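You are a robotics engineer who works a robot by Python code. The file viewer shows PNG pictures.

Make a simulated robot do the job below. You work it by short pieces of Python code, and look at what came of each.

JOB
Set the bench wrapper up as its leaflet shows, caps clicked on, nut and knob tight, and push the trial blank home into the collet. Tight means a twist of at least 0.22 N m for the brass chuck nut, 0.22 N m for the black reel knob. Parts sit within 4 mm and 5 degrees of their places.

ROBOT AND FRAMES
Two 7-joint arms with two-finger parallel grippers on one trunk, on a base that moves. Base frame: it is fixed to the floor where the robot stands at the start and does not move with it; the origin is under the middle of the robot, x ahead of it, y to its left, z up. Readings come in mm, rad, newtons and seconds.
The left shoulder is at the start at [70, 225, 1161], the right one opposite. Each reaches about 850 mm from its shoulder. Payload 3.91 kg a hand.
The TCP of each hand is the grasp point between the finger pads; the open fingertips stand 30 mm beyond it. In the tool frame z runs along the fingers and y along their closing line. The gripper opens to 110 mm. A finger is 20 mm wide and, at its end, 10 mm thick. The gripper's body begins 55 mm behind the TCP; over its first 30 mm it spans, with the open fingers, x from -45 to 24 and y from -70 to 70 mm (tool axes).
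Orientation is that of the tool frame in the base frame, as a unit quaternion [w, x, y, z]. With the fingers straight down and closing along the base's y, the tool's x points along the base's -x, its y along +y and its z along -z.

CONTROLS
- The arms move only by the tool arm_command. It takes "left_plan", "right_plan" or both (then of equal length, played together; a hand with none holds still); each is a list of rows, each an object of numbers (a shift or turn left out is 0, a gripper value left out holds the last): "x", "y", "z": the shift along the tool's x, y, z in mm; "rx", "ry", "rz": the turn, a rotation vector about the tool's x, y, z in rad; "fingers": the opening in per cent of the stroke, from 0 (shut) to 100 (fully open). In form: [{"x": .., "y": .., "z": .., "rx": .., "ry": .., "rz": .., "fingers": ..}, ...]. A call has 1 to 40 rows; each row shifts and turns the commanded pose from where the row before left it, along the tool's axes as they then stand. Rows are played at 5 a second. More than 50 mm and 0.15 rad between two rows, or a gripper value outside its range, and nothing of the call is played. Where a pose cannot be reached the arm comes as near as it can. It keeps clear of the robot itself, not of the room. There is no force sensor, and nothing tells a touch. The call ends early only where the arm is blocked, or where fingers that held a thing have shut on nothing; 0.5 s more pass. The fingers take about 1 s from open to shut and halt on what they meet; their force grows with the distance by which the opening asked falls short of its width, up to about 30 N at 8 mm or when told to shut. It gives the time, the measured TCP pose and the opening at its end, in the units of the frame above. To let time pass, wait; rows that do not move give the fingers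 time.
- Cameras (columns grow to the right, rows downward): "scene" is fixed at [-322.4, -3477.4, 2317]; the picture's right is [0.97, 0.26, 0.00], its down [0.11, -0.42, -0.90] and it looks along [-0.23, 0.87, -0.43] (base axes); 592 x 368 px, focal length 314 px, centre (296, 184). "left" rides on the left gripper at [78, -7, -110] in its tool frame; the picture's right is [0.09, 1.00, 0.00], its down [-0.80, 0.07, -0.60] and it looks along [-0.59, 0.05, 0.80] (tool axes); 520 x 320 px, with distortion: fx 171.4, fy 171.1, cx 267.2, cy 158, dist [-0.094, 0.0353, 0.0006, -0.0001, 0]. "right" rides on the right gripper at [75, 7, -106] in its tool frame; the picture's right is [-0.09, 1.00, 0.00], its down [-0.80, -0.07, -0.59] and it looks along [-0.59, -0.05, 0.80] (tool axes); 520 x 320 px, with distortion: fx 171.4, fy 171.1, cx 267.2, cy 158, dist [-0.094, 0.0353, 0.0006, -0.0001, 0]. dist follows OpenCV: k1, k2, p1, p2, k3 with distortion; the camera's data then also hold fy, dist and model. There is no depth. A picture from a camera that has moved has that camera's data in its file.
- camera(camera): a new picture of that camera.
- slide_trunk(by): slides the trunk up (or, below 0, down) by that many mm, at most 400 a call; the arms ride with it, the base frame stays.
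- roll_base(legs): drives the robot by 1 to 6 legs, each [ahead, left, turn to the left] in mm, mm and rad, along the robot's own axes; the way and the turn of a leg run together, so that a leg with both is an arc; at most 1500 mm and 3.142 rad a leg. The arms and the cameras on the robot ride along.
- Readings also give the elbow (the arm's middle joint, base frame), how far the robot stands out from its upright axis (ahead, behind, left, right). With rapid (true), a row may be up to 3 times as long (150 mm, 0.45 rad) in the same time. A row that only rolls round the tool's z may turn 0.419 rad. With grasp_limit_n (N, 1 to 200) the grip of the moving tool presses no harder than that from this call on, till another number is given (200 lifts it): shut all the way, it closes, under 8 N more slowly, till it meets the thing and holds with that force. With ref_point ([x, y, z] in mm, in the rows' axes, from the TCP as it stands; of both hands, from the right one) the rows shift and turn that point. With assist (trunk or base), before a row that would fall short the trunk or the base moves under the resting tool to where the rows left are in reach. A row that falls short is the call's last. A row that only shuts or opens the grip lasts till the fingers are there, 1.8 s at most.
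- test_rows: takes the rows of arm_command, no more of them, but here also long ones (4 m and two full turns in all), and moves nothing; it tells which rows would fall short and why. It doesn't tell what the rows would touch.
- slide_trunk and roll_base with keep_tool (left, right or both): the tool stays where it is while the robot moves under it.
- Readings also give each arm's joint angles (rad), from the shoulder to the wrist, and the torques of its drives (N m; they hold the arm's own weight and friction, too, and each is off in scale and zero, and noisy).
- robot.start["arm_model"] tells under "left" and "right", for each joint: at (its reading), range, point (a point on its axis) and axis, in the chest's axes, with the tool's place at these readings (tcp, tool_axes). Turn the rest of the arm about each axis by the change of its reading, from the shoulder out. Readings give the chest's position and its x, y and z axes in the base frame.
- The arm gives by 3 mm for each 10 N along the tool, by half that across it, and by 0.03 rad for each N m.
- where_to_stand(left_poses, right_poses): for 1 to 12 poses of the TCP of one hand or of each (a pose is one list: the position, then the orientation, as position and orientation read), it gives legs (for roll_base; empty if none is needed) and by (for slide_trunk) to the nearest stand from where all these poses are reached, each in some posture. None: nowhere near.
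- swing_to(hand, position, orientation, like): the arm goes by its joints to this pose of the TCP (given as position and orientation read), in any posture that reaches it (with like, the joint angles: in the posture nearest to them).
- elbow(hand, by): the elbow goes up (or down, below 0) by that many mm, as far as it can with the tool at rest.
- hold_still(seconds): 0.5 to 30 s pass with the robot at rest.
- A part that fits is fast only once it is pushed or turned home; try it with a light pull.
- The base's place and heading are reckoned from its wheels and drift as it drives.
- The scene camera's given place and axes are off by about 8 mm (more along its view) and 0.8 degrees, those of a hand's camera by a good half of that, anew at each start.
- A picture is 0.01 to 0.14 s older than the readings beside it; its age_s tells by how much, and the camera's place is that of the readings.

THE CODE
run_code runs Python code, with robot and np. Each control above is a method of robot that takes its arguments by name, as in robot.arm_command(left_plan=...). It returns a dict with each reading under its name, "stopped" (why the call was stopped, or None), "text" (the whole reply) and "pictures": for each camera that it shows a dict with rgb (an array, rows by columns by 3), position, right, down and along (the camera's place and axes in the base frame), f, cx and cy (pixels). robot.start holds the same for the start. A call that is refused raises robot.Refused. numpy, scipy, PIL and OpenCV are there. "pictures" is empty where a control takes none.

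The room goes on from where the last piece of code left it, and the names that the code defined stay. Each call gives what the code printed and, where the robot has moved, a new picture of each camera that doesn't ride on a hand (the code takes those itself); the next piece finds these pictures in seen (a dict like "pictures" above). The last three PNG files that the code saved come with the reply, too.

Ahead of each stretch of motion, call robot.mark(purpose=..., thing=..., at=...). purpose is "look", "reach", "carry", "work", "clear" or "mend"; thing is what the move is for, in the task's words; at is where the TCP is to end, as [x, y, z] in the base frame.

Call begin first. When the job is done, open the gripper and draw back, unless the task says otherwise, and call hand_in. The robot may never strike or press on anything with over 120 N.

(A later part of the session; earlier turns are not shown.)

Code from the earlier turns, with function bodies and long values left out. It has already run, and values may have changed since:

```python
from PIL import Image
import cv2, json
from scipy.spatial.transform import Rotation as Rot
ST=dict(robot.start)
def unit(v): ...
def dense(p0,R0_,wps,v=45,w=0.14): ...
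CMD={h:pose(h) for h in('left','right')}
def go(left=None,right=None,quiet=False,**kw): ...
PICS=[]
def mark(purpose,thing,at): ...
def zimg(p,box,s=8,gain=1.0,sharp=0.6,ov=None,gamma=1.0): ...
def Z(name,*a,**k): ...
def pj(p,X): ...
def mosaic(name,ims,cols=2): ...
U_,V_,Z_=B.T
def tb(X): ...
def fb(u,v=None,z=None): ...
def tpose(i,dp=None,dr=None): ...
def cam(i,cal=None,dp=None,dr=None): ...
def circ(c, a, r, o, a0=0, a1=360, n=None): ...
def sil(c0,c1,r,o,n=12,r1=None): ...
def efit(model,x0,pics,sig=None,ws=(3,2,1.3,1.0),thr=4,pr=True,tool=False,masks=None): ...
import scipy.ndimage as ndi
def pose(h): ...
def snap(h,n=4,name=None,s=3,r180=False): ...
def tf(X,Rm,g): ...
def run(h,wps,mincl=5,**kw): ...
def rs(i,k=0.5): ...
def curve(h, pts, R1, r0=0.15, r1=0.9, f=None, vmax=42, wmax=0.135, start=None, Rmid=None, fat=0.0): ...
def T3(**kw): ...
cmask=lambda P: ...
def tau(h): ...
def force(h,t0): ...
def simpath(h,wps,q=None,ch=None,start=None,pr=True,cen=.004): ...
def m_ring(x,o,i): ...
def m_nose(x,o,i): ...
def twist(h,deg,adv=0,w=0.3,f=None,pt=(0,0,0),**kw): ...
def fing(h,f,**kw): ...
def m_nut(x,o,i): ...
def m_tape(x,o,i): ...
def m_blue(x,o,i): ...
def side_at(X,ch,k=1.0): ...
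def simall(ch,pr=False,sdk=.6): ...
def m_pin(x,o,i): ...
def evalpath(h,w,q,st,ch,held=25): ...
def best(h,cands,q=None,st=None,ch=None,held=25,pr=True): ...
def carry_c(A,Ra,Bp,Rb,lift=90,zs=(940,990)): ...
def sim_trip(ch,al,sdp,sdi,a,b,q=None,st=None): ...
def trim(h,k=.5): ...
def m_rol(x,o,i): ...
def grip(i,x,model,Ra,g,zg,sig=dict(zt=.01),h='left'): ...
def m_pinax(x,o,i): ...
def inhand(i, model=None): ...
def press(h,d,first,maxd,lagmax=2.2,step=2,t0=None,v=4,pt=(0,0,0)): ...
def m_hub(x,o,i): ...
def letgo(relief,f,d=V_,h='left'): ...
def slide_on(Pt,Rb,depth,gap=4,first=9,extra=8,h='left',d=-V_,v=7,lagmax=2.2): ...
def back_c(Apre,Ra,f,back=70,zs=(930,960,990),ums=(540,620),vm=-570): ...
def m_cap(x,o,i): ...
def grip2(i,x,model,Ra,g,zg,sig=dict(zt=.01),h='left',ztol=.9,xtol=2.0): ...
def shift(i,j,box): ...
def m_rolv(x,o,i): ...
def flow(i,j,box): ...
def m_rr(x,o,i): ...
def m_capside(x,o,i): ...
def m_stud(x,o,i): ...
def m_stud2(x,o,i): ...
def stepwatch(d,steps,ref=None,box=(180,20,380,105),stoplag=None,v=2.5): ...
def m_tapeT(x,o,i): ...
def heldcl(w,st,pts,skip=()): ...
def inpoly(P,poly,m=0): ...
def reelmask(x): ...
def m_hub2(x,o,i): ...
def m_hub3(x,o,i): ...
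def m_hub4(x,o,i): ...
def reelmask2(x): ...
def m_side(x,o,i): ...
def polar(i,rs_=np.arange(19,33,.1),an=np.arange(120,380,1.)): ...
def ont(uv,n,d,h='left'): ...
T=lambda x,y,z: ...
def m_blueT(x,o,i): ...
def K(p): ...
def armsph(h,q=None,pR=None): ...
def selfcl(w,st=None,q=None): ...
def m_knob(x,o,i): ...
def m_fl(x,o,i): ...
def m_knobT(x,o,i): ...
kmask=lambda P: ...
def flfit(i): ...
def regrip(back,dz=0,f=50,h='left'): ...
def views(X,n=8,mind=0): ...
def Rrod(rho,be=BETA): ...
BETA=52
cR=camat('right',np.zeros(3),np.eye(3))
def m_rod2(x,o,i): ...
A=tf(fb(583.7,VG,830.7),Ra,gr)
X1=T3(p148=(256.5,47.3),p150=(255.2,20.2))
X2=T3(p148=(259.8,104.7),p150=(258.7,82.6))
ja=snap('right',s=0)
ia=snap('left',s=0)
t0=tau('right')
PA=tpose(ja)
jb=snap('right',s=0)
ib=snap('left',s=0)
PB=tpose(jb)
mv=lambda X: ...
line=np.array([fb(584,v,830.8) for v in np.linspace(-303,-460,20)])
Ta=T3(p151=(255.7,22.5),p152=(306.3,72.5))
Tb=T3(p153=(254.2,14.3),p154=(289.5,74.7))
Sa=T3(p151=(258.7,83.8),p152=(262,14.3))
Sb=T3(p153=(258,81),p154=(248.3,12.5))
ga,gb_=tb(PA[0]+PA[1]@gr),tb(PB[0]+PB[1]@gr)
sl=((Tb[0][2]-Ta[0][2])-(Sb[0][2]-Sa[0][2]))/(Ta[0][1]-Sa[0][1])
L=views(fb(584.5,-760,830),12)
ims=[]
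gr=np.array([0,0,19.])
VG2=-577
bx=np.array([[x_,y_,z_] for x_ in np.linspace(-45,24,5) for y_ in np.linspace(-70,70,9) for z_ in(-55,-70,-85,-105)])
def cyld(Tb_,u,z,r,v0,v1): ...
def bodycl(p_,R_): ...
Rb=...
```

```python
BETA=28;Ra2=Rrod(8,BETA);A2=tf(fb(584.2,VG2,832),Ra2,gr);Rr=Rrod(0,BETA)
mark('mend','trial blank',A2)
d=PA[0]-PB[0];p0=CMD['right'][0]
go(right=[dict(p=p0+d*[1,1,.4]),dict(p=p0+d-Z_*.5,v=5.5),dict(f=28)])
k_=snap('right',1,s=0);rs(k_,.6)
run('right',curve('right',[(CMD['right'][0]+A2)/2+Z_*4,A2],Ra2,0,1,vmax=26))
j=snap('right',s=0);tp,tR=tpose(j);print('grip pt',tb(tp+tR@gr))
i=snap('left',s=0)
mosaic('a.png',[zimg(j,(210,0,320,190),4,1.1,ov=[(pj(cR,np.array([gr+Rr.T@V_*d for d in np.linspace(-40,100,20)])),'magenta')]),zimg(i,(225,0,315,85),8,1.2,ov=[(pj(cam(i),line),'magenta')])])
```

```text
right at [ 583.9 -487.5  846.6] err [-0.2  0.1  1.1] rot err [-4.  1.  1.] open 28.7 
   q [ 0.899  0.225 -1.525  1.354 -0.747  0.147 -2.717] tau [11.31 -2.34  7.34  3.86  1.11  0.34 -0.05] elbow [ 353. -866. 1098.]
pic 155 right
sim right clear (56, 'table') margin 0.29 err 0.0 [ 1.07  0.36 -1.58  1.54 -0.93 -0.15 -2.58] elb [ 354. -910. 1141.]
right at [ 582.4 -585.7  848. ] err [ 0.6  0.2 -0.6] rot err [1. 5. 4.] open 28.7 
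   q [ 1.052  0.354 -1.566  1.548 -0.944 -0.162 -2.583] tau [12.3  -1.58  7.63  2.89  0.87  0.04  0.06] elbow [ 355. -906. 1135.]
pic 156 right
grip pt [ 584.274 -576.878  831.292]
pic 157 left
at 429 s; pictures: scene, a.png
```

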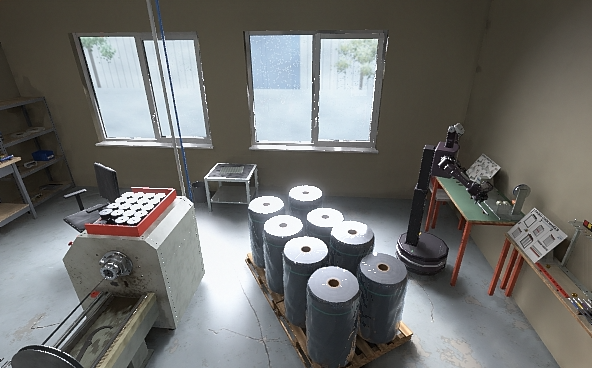

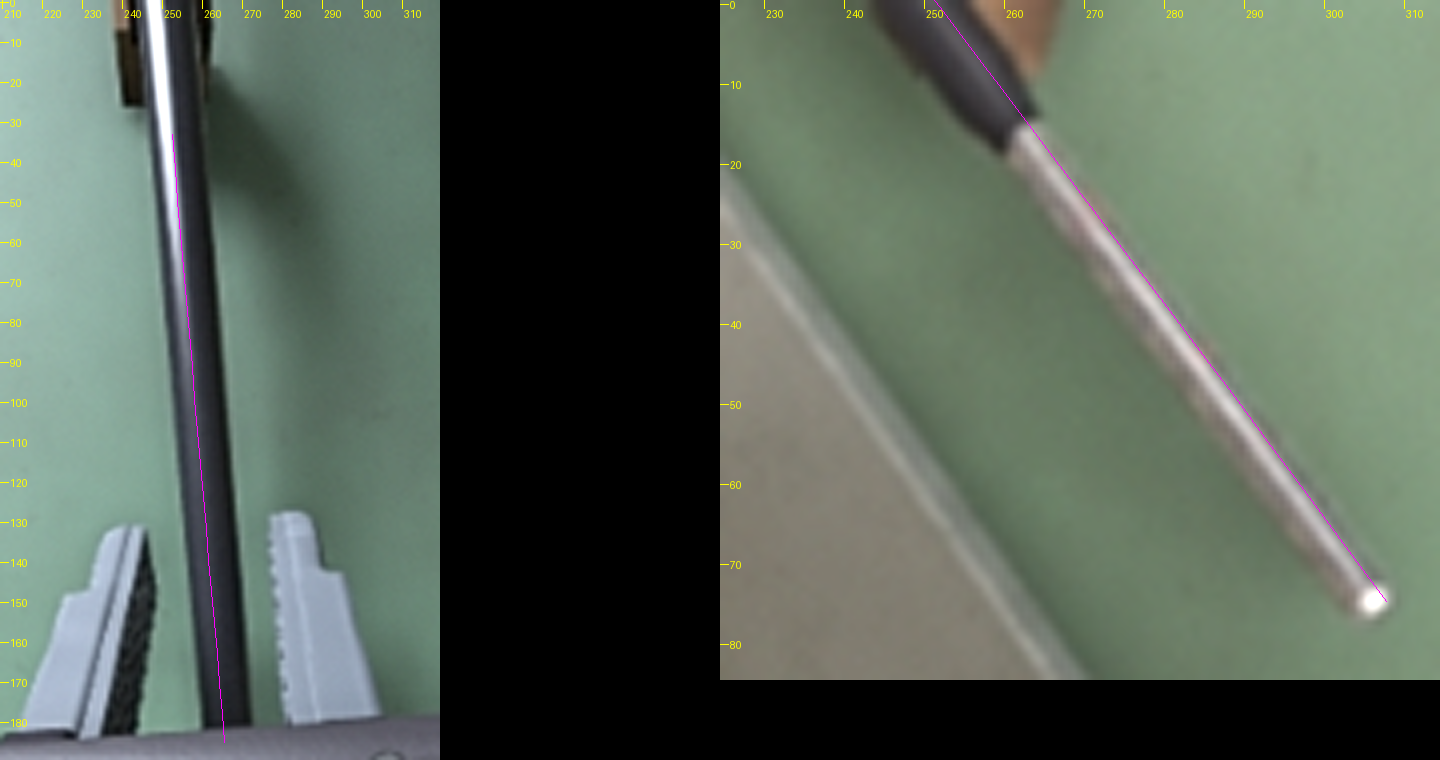

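```python
go(right=[dict(f=0),dict()],quiet=True);ja=snap('right',s=0);ia=snap('left',s=0);print(ST['right_opening']);PA=tpose(ja)
Rb=Rrod(23,BETA);mark('carry','trial blank',tf(fb(735.5,-382-276,915.3),Rb,gr))
go(right=[dict(p=CMD['right'][0]+Z_*7,v=7),dict(p=CMD['right'][0]+Z_*20,v=13)])
jb=snap('right',s=0);ib=snap('left',s=0);PB=tpose(jb);print(tb(PB[0])-tb(PA[0]))
mosaic('a.png',[zimg(k_,(210,0,320,190),5,1.1) for k_ in(ja,jb)])
mv=lambda X:PB[0]+PB[1]@PA[1].T@(X-PA[0])
line=np.array([fb(584,v,832.5) for v in np.linspace(-303,-460,20)])
mosaic('b.png',[zimg(ia,(225,0,315,85),8,1.2,ov=[(pj(cam(ia),line),'magenta')]),zimg(ib,(225,0,315,85),8,1.2,ov=[(pj(cam(ib),np.array([mv(X) for X in line])),'magenta')])])
```

```text
pic 158 right
pic 159 left
12.3
right at [ 580.  -586.5  867.6] err [-1.9 -0.6 -1. ] rot err [ 1. -1.  1.] open 12.2 
   q [ 1.079  0.37  -1.545  1.602 -0.981 -0.168 -2.539] tau [12.52 -1.9   8.93  3.37  1.67  0.23 -0.04] elbow [ 357. -912. 1143.]
pic 160 right
pic 161 left
[-1.481 -1.083 19.293]
at 431 s; pictures: scene, a.png, b.png
```

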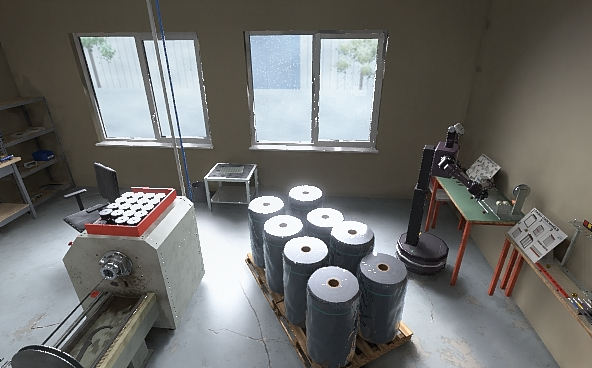

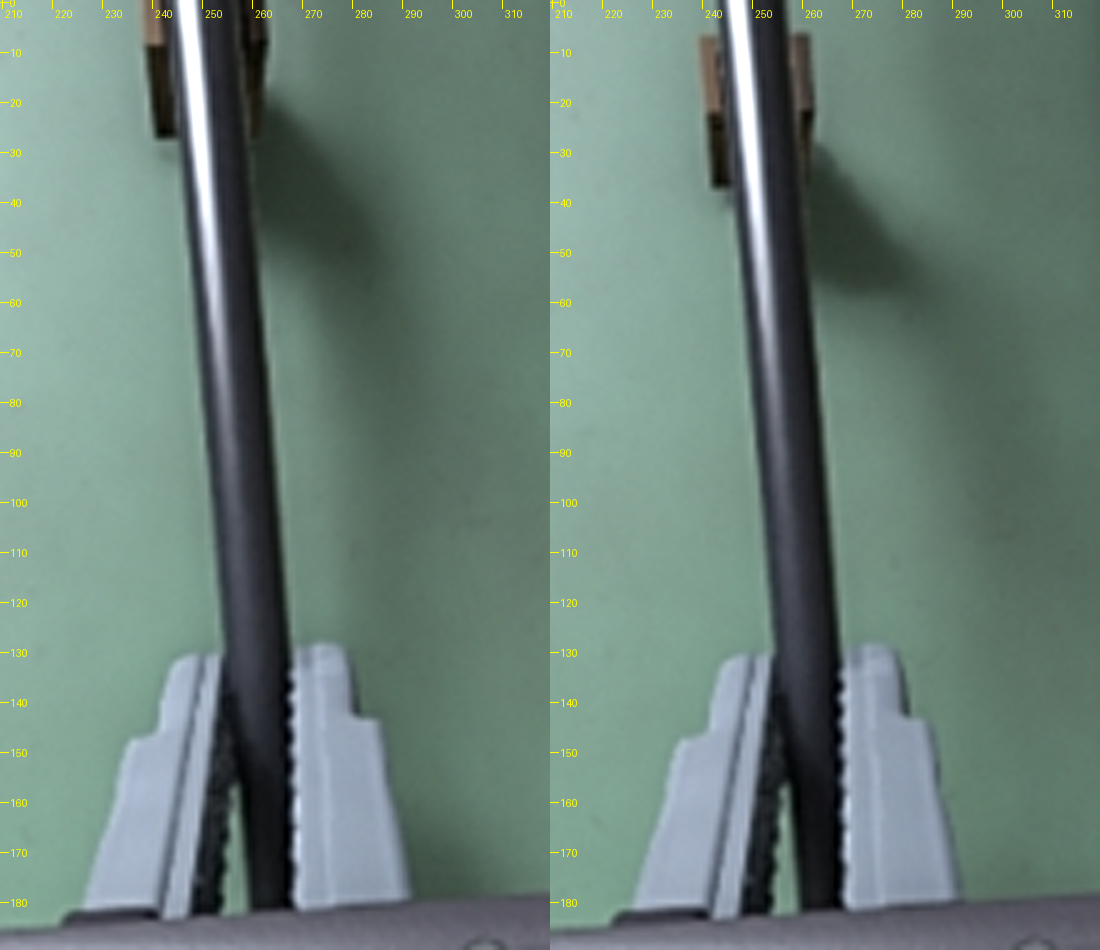

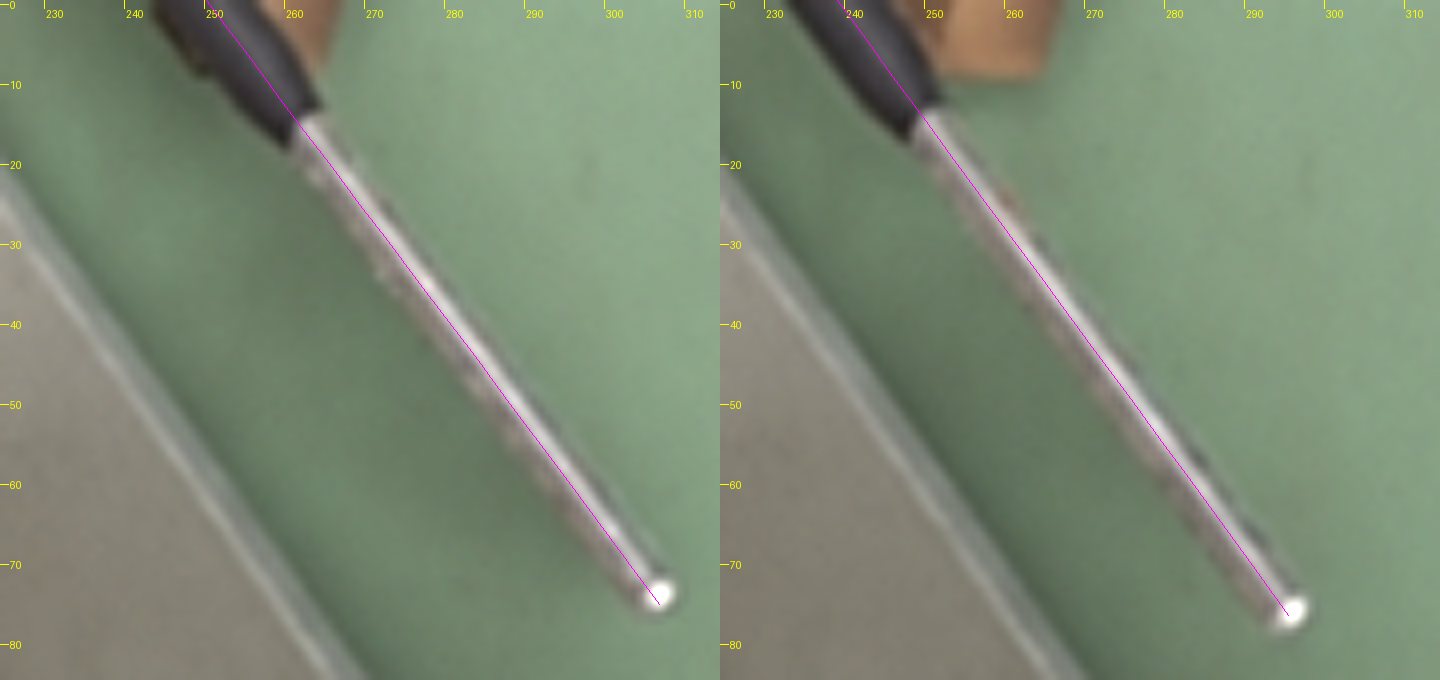

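```python
def rodline(i):
    im=PICS[i]['rgb'].astype(float);pts=[]
    for row in range(44,126,4):
        p=im[row-1:row+2].mean(0);g=p[:,1]-(p[:,0]+p[:,2])/2;c0=int(250.5+row*.08);L_=p[:,1]
        xs=np.arange(c0-10,c0+10.01,.05);f=ndi.map_coordinates(L_,[xs],order=3);d=np.gradient(f);l=xs[:130][d[:130].argmin()];r=xs[270:][d[270:].argmax()];pts.append(((l+r)/2,row,r-l))
    return np.array(pts)
def rodT(i):
    pts=rodline(i);n=Rr.T@Z_;X=np.array([ont(p[:2],n,gr@n+1,'right') for p in pts]);s=(X-gr)@(Rr.T@V_);co=np.polyfit(s,X[:,1],1);print('y(s)',co,np.std(X[:,1]-np.polyval(co,s)),'w',pts[:6,2].mean(),pts[-6:,2].mean());return co
co=rodT(ja);co=rodT(jb)
axT=unit(PA[1].T@V_*[1,0,1]+[0,co[0],0]);g0=gr+Rr.T@Z_*1+[0,co[1],0];tipT=g0+axT*275;print(axT,Rr.T@V_,tb(PA[0]+PA[1]@tipT))
def align(Rm,a,d):
    v=np.cross(Rm@a,d);return Rot.from_rotvec(v).as_matrix()@Rm
Rb=align(Rrod(23,BETA),axT,V_);rs(jb,.6);A,Ra_=CMD['right']
B_=tf(fb(735.3,-387,915+12),Rb,tipT)
w=curve('right',[A+Z_*55-V_*25,A+Z_*120-V_*85+U_*30,B_+Z_*35-U_*15,B_],Rb,.05,.65,vmax=30)
ptsR=np.array([g0+axT*s for s in np.linspace(-225,275,101)])
print(heldcl([dict(w_,v=8) for w_ in w],(A,Ra_),ptsR,('table','rol2')),np.min([np.r_[bodycl(p_,R_),cyld(tb(p_+ptsR@R_.T),707.5,897,31,-730,-694)] for p_,R_,f_ in dense(A,Ra_,[dict(w_,v=4) for w_ in w])],0).round())
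run('right',w)
j=snap('right');i=snap('left')
tp,tR=tpose(j);print('tip',tb(tp+tR@tipT),'grip',tb(tp+tR@g0));rodT(j)
```

```text
y(s) [-0.001  0.198] 0.10669331371787616 w 13.366666666669706 13.316666666669695
y(s) [-0.002  0.244] 0.11050839373039525 w 13.258333333336347 13.308333333336359
[ 0.881 -0.002  0.472] [0.883 0.    0.469] [ 583.865 -300.759  832.379]
(13, 'spin') [17. 35. 56. 10.]
sim right clear (22, 'flange') margin 0.17 err 0.0 [ 1.26  0.33 -1.48  1.25 -0.91  0.04 -2.83] elb [ 379. -914. 1193.]
right at [ 731.5 -670.6  944.1] err [2.6 0.4 2.7] rot err [-4.  0. -2.] open 12.2 
   q [ 1.293  0.339 -1.524  1.278 -0.885  0.045 -2.791] tau [17.05 -0.28  9.74  2.31  2.17  0.05  0.07] elbow [ 382. -916. 1198.]
pic 162 right
pic 163 left
tip [ 738.101 -386.981  927.797] grip [ 737.622 -661.979  928.82 ]
y(s) [-0.     0.157] 0.056123999062705876 w 13.416666666669718 13.258333333336347
at 433 s; pictures: scene, r.png, l.png
```

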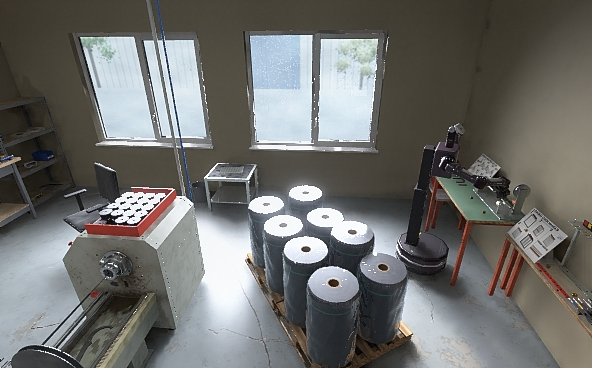

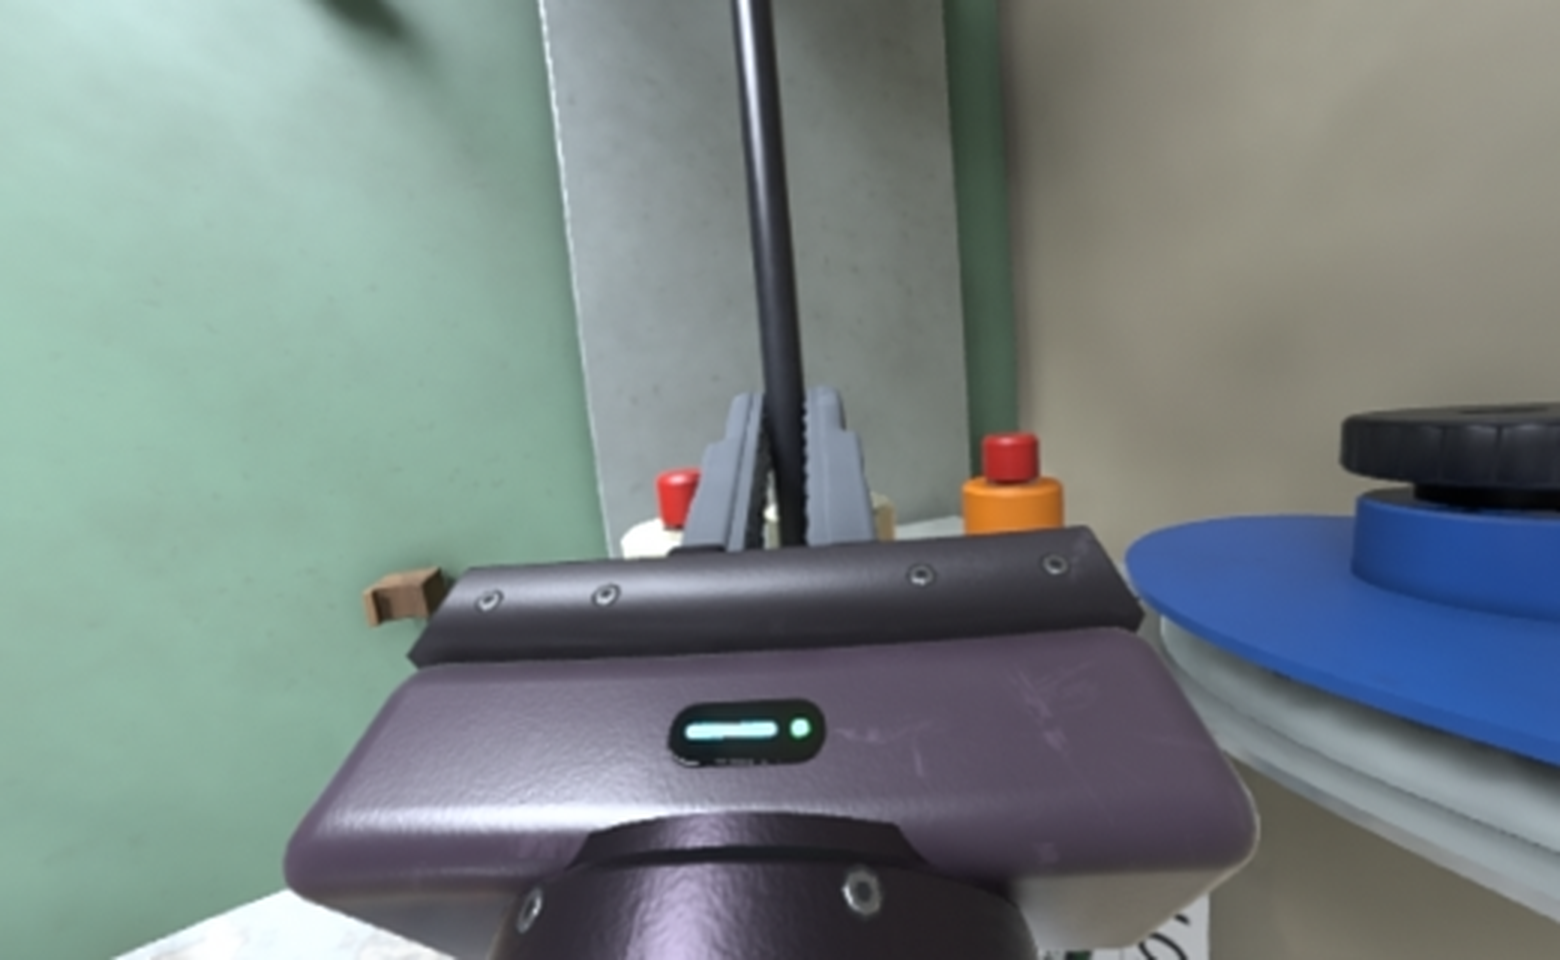

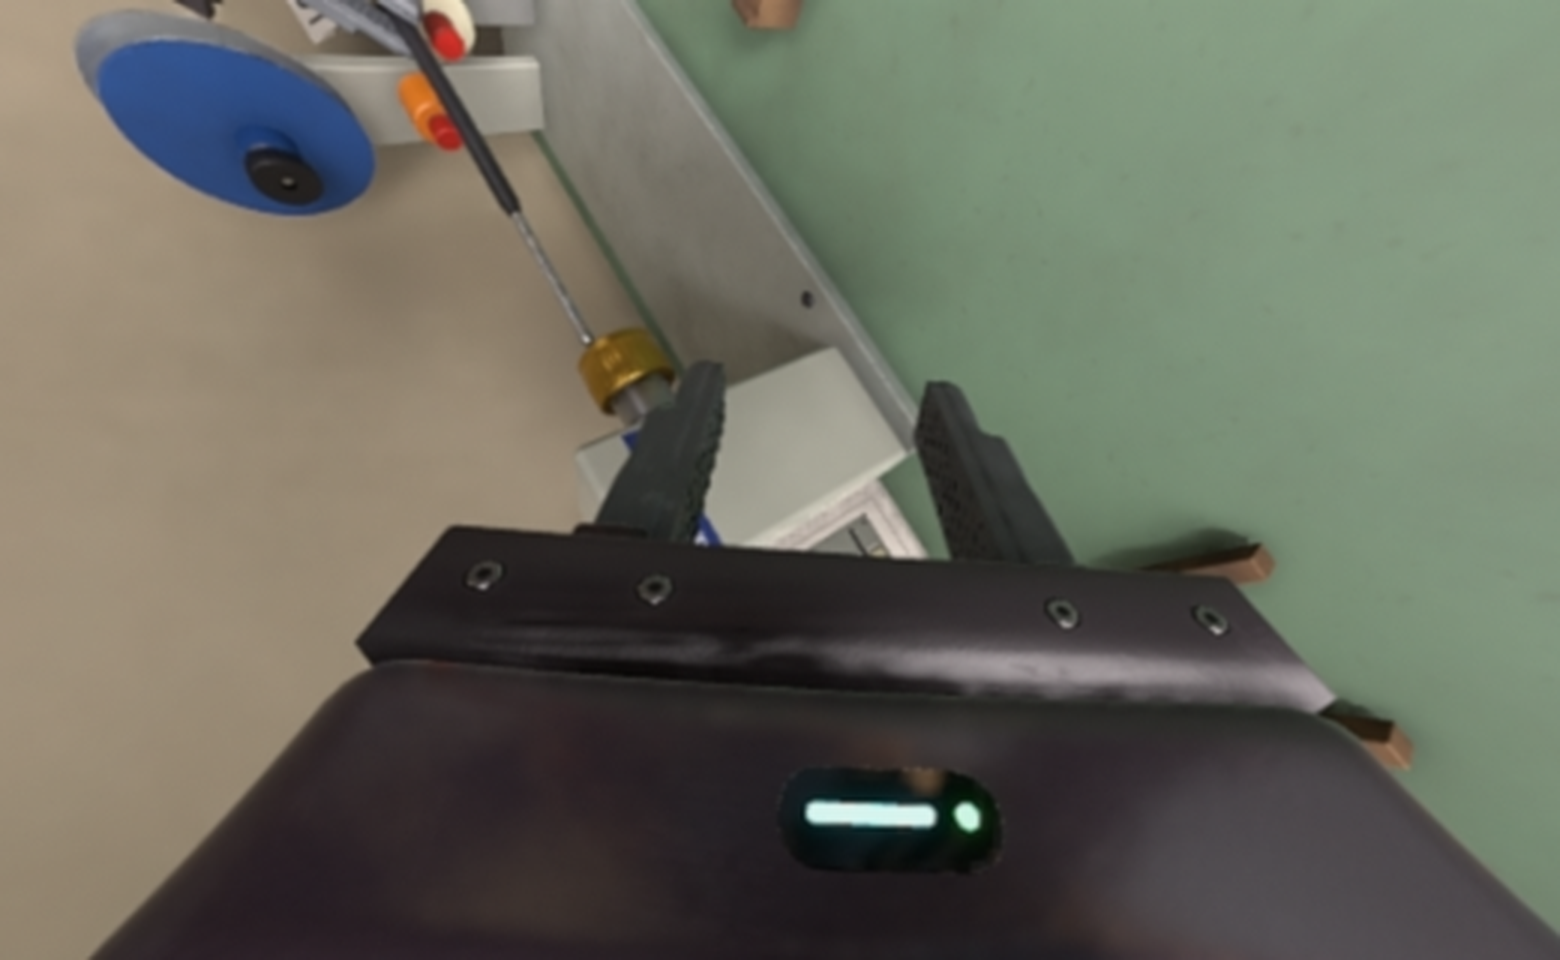

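```python
def m_plate(x,o,i):
    vs=np.linspace(x0v,x1v,60);return [np.array([fb(x['uf']+x['s']*(v+380),v,810) for v in vs]),np.array([fb(x['un']+x['s']*(v+380),v,810) for v in vs])]
x0v,x1v=-460,-260;xp1=efit(m_plate,dict(un=679,uf=902,s=0),[148],sig=dict(s=.02),ws=(3,2,1.3,1))
x0v,x1v=-660,-420;xp2=efit(m_plate,dict(un=679,uf=902,s=0),[162],sig=dict(s=.02),ws=(3,2,1.3,1))
def m_nutS(x,o,i):
    f=lambda v:fb(735.1,v,x['z']);return sil(f(x['vf']+3),f(x['vf']+26),x['r'],o,14)+[circ(f(x['vf']+1),V_,x['r']-.5,o,-70,70,30)]
xn=efit(m_nutS,dict(z=915.5,vf=-372.8,r=23),[161],ws=(2.5,1.5,1))
def m_rodL(x,o,i):
    f=lambda v:fb(UR,v,x['z']+x['sz']*(v+387));return sil(f(-510),f(-640),x['r'],o,40)
def m_rodS(x,o,i):
    f=lambda v:fb(UR,v,x['z']+x['sz']*(v+387));return sil(f(-395),f(-480),x['r'],o,40)
UR=737.8
xl=efit(m_rodL,dict(z=928,sz=0,r=6),[163],sig=dict(sz=.02,r=.3),ws=(2.5,1.5,1))
o=cam(163)['position']
Z('a.png',163,(130,0,230,145),8,1.3,ov=[(pj(cam(163),k_),'magenta') for k_ in m_rodL(xl,o,163)+m_nutS(xn,o,163)+m_rodS(dict(xl,r=4),o,163)]+[(pj(cam(163),np.array([fb(735.1,v,xn['z']) for v in np.linspace(-373,-690,30)])),'cyan')])
o=cam(162)['position']
Z('b.png',162,(165,0,365,190),6,1.1,ov=[(pj(cam(162),k_),'magenta') for k_ in m_plate(xp2,o,162)]+[(pj(cam(162),circ(fb(u,-675,z),V_,10,o)),'cyan') for u,z in((707.5,897),(837,914.3))])
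```

```text
un=676.46(0.06) uf=897.80(0.07) s=-0.00(0.00) | 148:n120,0.10
un=675.55(0.14) uf=898.60(0.14) s=0.00(0.00) | 162:n108,0.10
z=914.75(0.12) vf=-374.58(0.14) r=23.97(0.12) | 161:n56,0.10
z=924.97(0.30) sz=-0.01(0.00) r=5.83(0.06) | 163:n80,0.10
at 433 s; pictures: a.png, b.png
```

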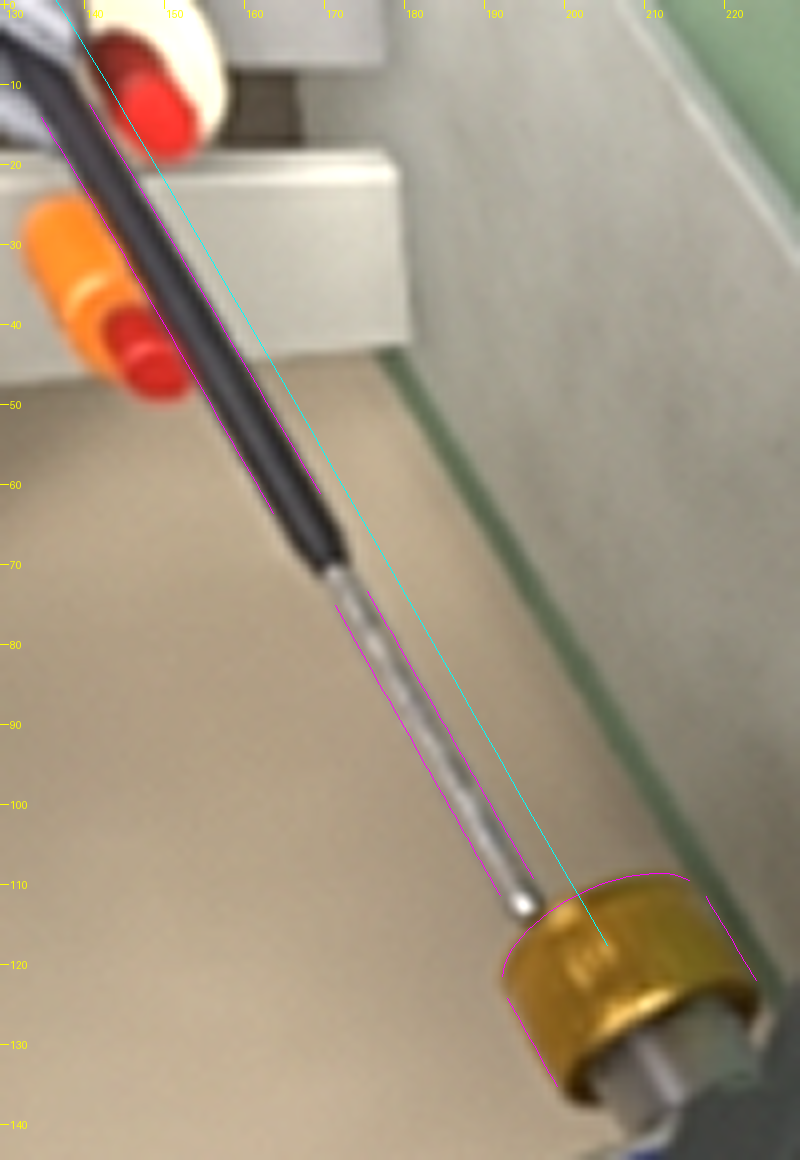

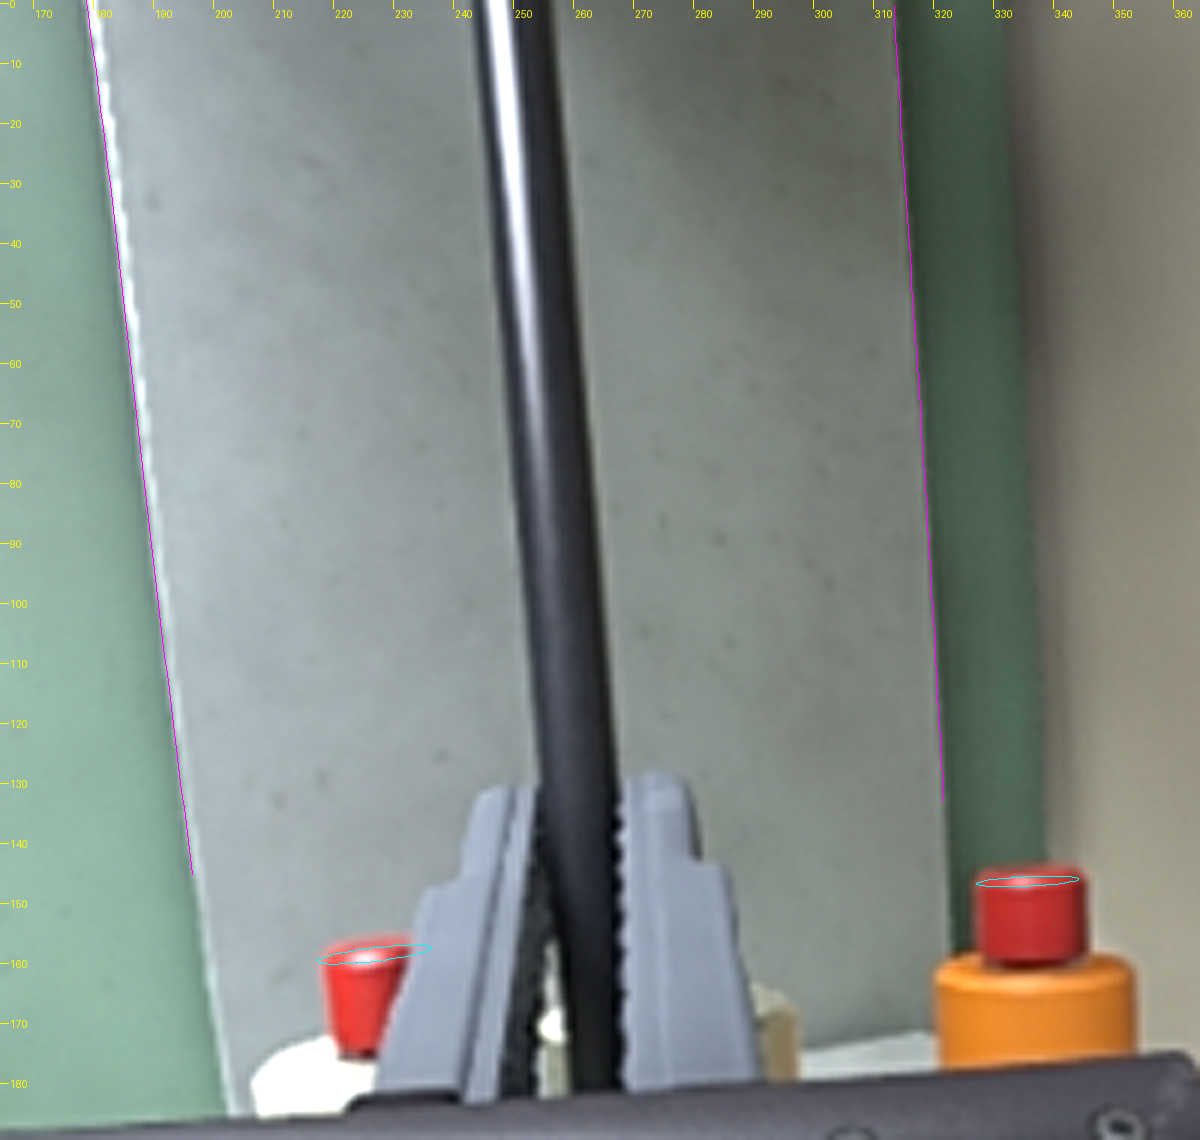

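```python
print(xl['sz'],xp1['s'],xp2['s'])
def rodmove(dt,dg,st=None):
    p,Rm=st or CMD['right'];a=p+Rm@tipT+fb(*dt);b=p+Rm@g0+fb(*dg);R2=align(Rm,axT,unit(a-b));return dict(p=b-R2@g0,R=R2)
rs(162,.6)
w1=rodmove((-3.0,5,-10.3),(-3.0,5,-12.2));wm=rodmove((-2.8,2,-6),(-2.8,2,-7.5))
go(right=[wm,dict(w1,v=3)],quiet=True)
def look():
    global UR
    j=snap('right',s=0);i=snap('left',s=0);tp,tR=tpose(j);T_=tb(tp+tR@tipT);G_=tb(tp+tR@g0);co=rodT(j)
    xp=efit(m_plate,xp2,[j],sig=dict(s=.02),ws=(3,2,1.3,1),pr=False);du=(xp['un']+xp['uf'])/2-787.1
    print('right: tip',T_.round(1),'grip',G_.round(1),'plate du %.1f s %.4f'%(du,xp['s']));UR=T_[0]-du
    x=efit(m_rodL,dict(z=T_[2]-2,sz=0,r=5.85),[i],sig=dict(sz=.02,r=.1),ws=(2.5,1.5,1),pr=False);xs_=efit(m_rodS,dict(x,r=3.8),[i],sig=dict(sz=.002,r=.1),ws=(1.5,1),pr=False);n_=efit(m_nutS,xn,[i],ws=(1.5,1),pr=False)
    print('left: tip dz %.1f (silver %.1f) grip dz %.1f'%(x['z']-n_['z'],xs_['z']-n_['z'],x['z']-275*x['sz']-n_['z']))
    Z('a.png',i,(130,0,230,145),7,1.3,ov=[(pj(cam(i),np.array([fb(735.1,v,n_['z']) for v in np.linspace(-373,-690,30)])),'cyan')]);return j,i
j,i=look();t0=tau('right')
```

```text
-0.006597866513401264 -0.002278875751173811 0.00012592636213671206
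pic 164 right
pic 165 left
y(s) [-0.     0.166] 0.05725882204785549 w 13.416666666669718 13.233333333336342
right: tip [ 734.5 -382.1  916.7] grip [ 734.3 -657.1  916. ] plate du -0.8 s -0.0003
left: tip dz 0.8 (silver -0.1) grip dz 0.9
at 434 s; pictures: scene, a.png
```

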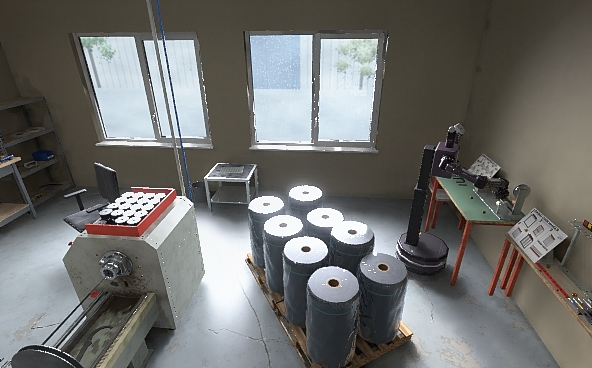

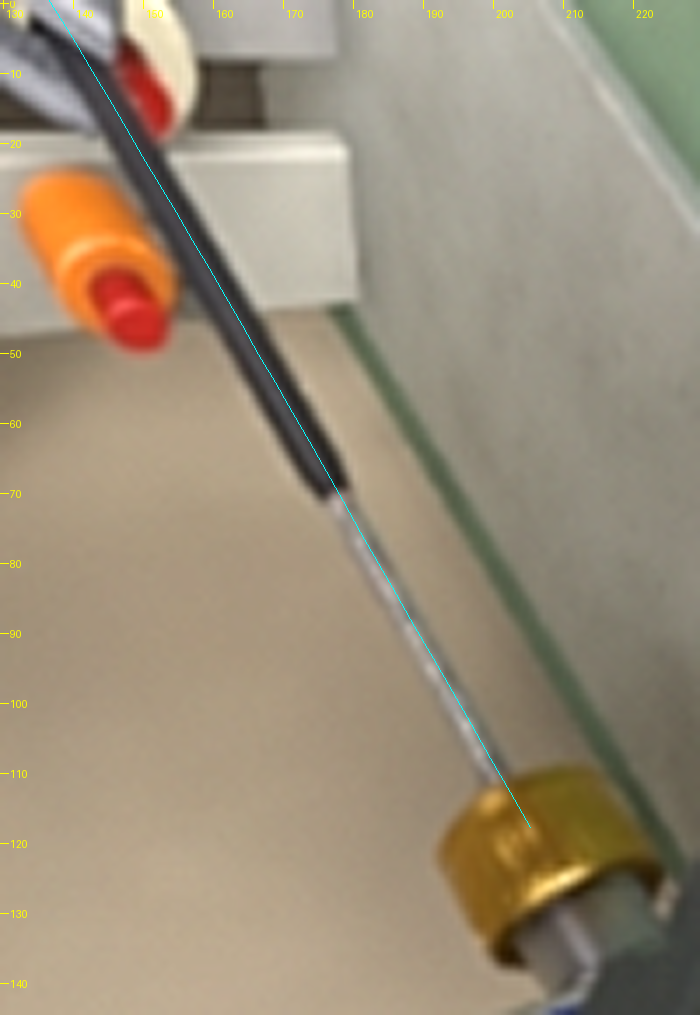

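```python
mark('work','trial blank',CMD['right'][0]+V_*55)
trim('right',.6)
lag=press('right',V_,18,24,2.8,6,t0=t0,v=4,pt=tipT)
j,i=look()
```

```text
s 18.0 lag 0.6 pt [ 733.5 -365.1  917.4] open 12.3   push (u,v,z) [-1.6  0.9 -1.7] twist [-0.31  0.29 -0.04]
s 24.0 lag 1.3 pt [ 734.1 -359.7  916.8] open 12.2   push (u,v,z) [-0.4  1.2 -2. ] twist [-0.06 -0.01 -0.02]
pic 166 right
pic 167 left
y(s) [-0.004  0.166] 0.05283550139659916 w 13.3416666666697 13.258333333336347
right: tip [ 733.6 -358.4  917.1] grip [ 733.8 -633.4  916.3] plate du -0.9 s -0.0004
left: tip dz -0.8 (silver -1.7) grip dz 0.5
at 436 s; pictures: scene, a.png
```

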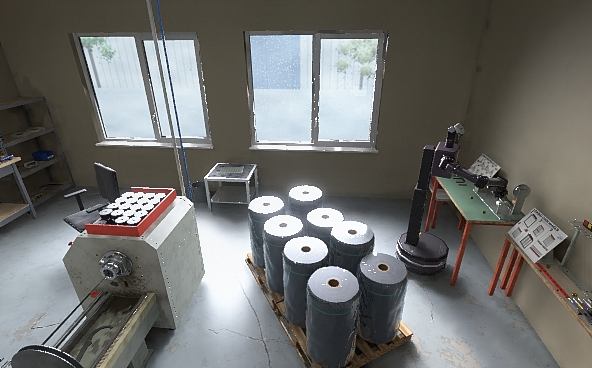

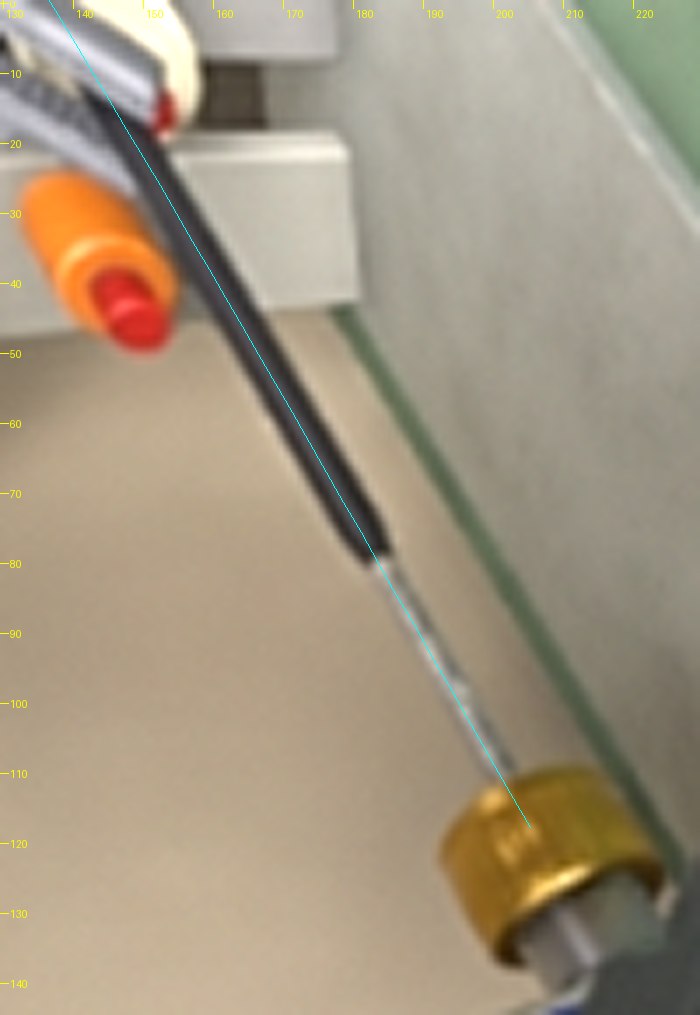

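```python
lag=press('right',V_,14,70,3.2,7,t0=t0,v=4,pt=tipT)
j,i=look()
```

```text
s 14.0 lag -1.2 pt [ 735.6 -343.3  917.7] open 12.3   push (u,v,z) [-0.5  1.9 -2.6] twist [-0.15  0.12 -0.06]
s 21.0 lag -0.2 pt [ 733.7 -337.3  916.8] open 12.3   push (u,v,z) [ 0.6  1.4 -3.1] twist [-0.02  0.07  0.02]
s 28.0 lag -0.2 pt [ 733.4 -330.2  917.5] open 12.2   push (u,v,z) [ 1.8  2.8 -4.2] twist [-0.15  0.14  0.08]
s 35.0 lag -1.7 pt [ 734.4 -321.8  917.8] open 12.3   push (u,v,z) [ 1.8  3.  -4.1] twist [-0.11  0.04  0.09]
s 42.0 lag 0.1 pt [ 735.  -316.5  918. ] open 12.2   push (u,v,z) [ 0.2  3.3 -3.7] twist [-0.11 -0.01 -0.11]
s 49.0 lag 7.0 pt [ 735.1 -316.5  916.8] open 12.3   push (u,v,z) [ 5.3 12.9 -5.4] twist [-0.14  0.09 -0.13]
pic 168 right
pic 169 left
y(s) [-0.005  0.178] 0.05171771847758298 w 13.366666666669706 13.266666666669684
right: tip [ 734.8 -316.5  917.5] grip [ 734.2 -591.5  917. ] plate du -0.2 s 0.0008
left: tip dz -0.4 (silver -0.5) grip dz -0.8
at 441 s; pictures: scene, a.png
```

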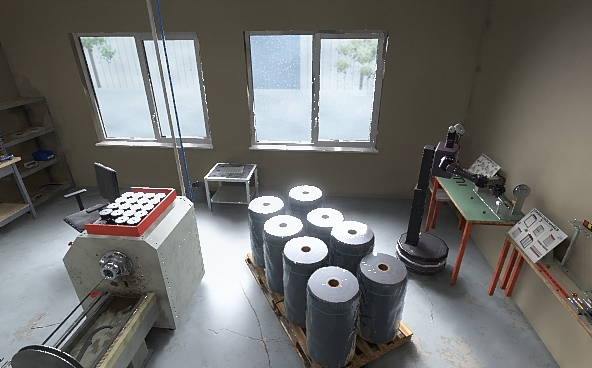

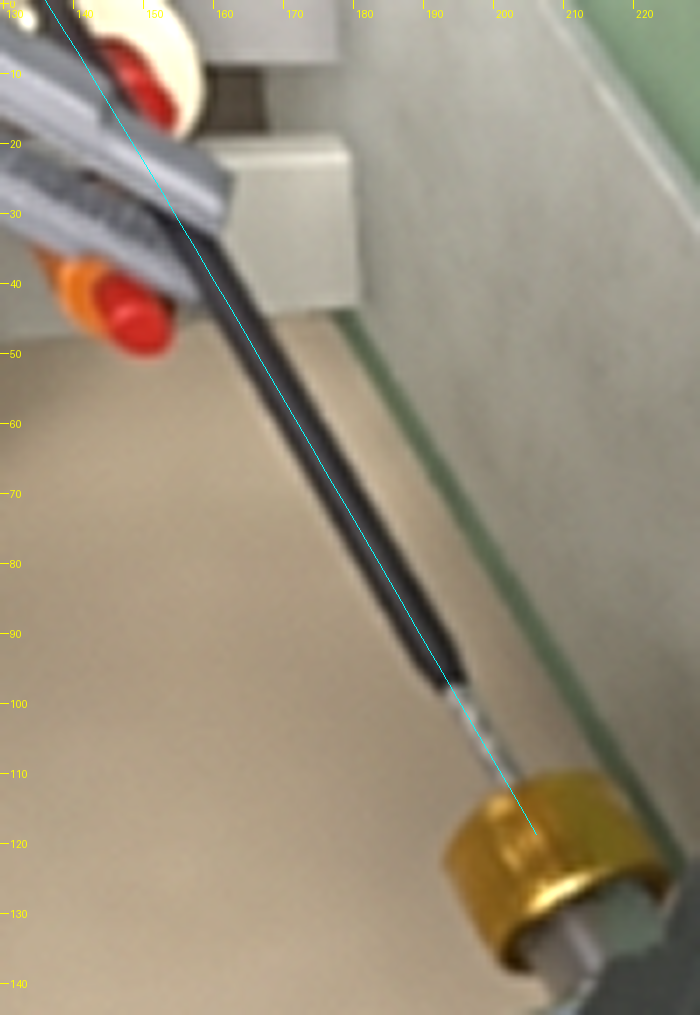

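```python
e2=unit(fb(178,0,283));ims=[]
L=views(fb(775,-170,850),14);print([(a[0],a[1]) for a in L])
def rect(i_,v0,v1,s0,s1,k=5):
    vs=np.arange(v0,v1,-1/k);ss=np.arange(s1,s0,-1/k);X=fb(742,0,797)+vs[None,:,None]*V_+ss[:,None,None]*e2;uv=pj(cam(i_),X.reshape(-1,3)).reshape(len(ss),len(vs),2).astype(np.float32)
    return Image.fromarray(np.clip(cv2.remap(PICS[i_]['rgb'],uv[...,0],uv[...,1],cv2.INTER_CUBIC)*1.4,0,255).astype(np.uint8))
mosaic('a.png',[rect(i_,200,-260,-10,130,3.4) for i_ in(114,116,L[0][1])],1)
i_=169;d=[(np.linalg.norm(pj(cam(i_),fb(735.1,v,914.5)[None])[0]-[194.3,97.8]),v) for v in np.arange(-440,-400,.25)];print(min(d));n_=efit(m_nutS,xn,[169],ws=(1.5,1))
```

```text
[(323, 2), (324, 3), (329, 25), (331, 24), (333, 23), (342, 26), (365, 16), (370, 22), (392, 21), (394, 15), (407, 27), (424, 14), (425, 13), (441, 17)]
(np.float64(0.2851528897152261), np.float64(-420.0))
z=914.41(0.12) vf=-375.19(0.16) r=23.96(0.12) | 169:n56,0.18
at 441 s; pictures: a.png
```

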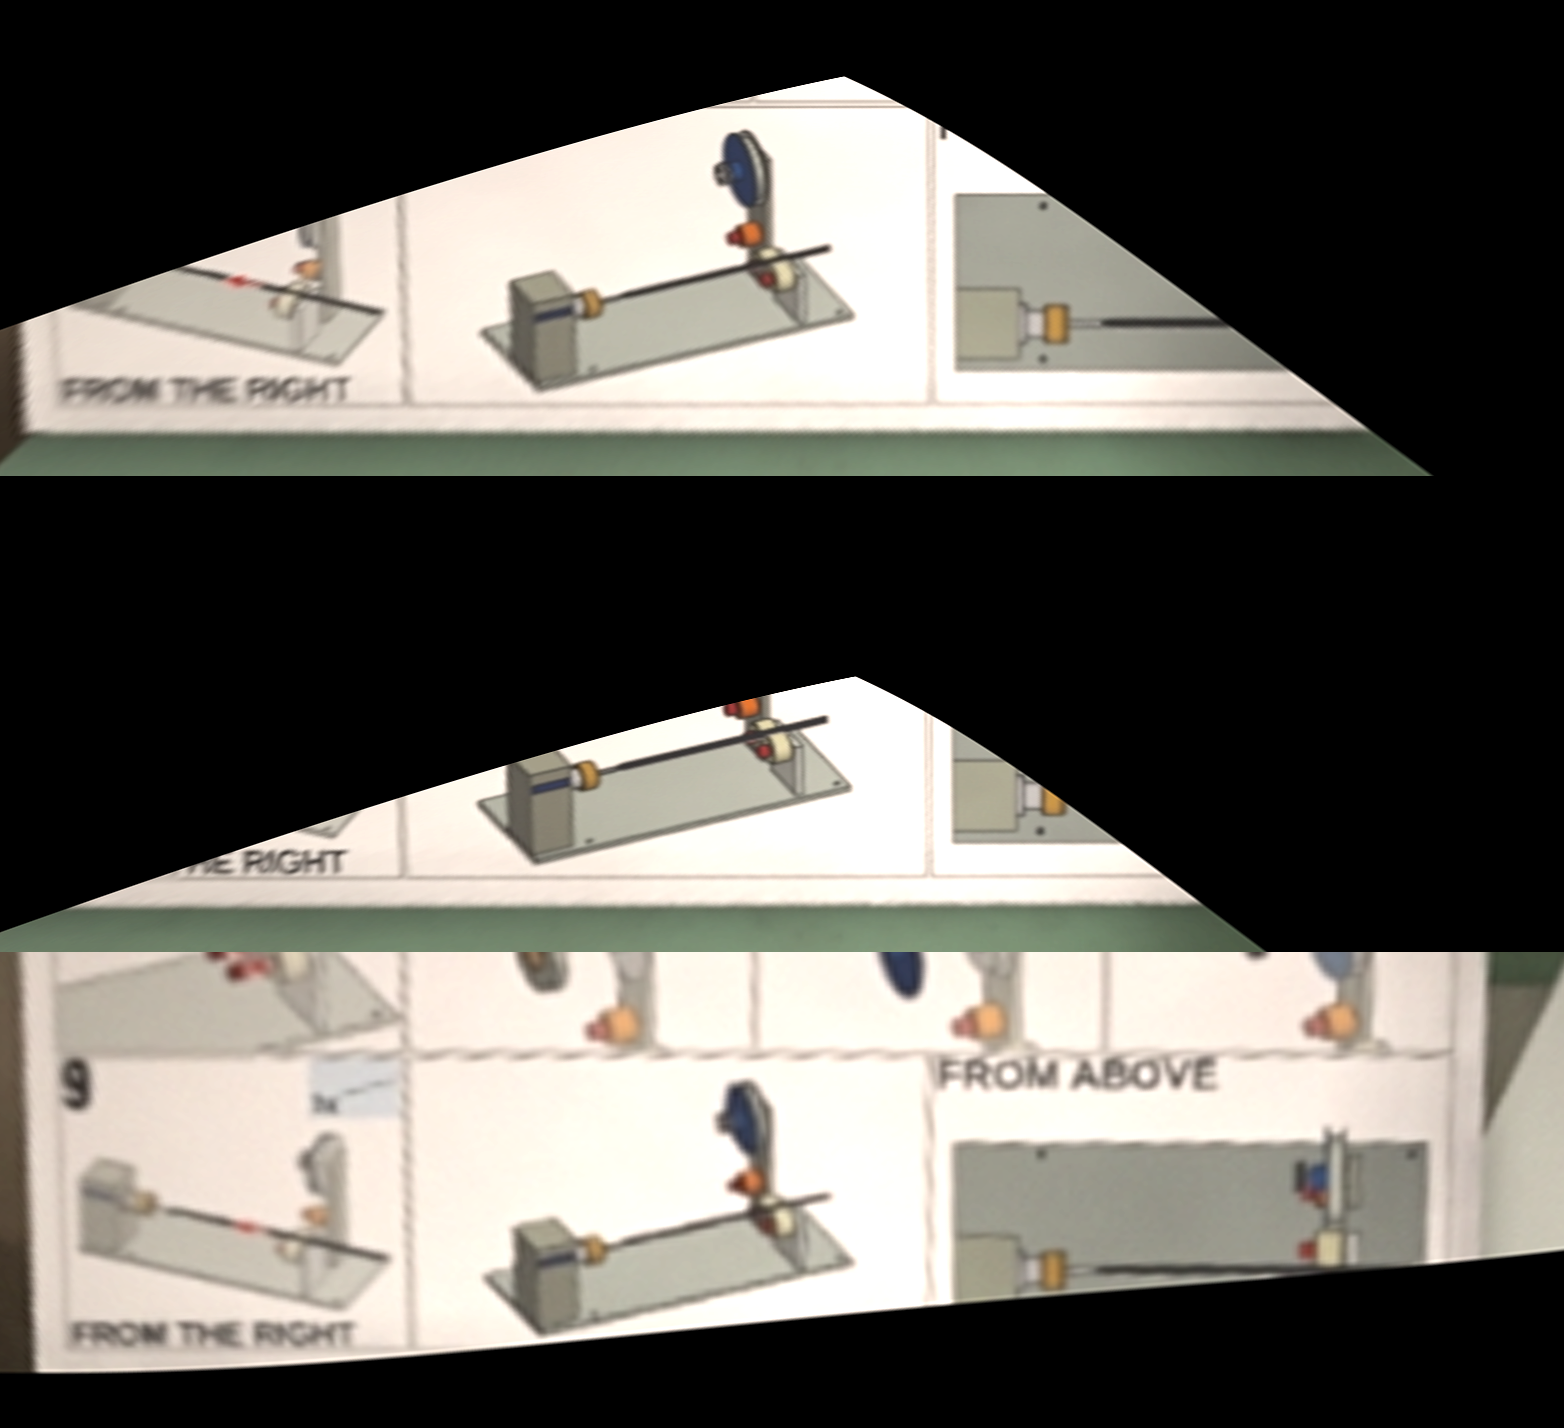

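```python
im=rect(114,-72,-142,20,50,20);im.save('b.png')
pa=pose('right')[0]
go(right=[dict(p=CMD['right'][0]-V_*10.3,v=3.5)],quiet=True)
p_,R_=pose('right');print('moved',tb(p_)-tb(pa),'lag',(CMD['right'][0]-p_)@-V_);force('right',t0)
i=snap('left',s=0);mosaic('a.png',[zimg(k_,(175,80,230,135),12,1.3) for k_ in(169,i)])
```

```text
moved [-0.115 -0.082  0.1  ] lag 3.2491590646472983
   push (u,v,z) [-0.4 -0.7 -1.6] twist [-0.08 -0.03  0.09]
pic 170 left
at 442 s; pictures: scene, b.png, a.png
```

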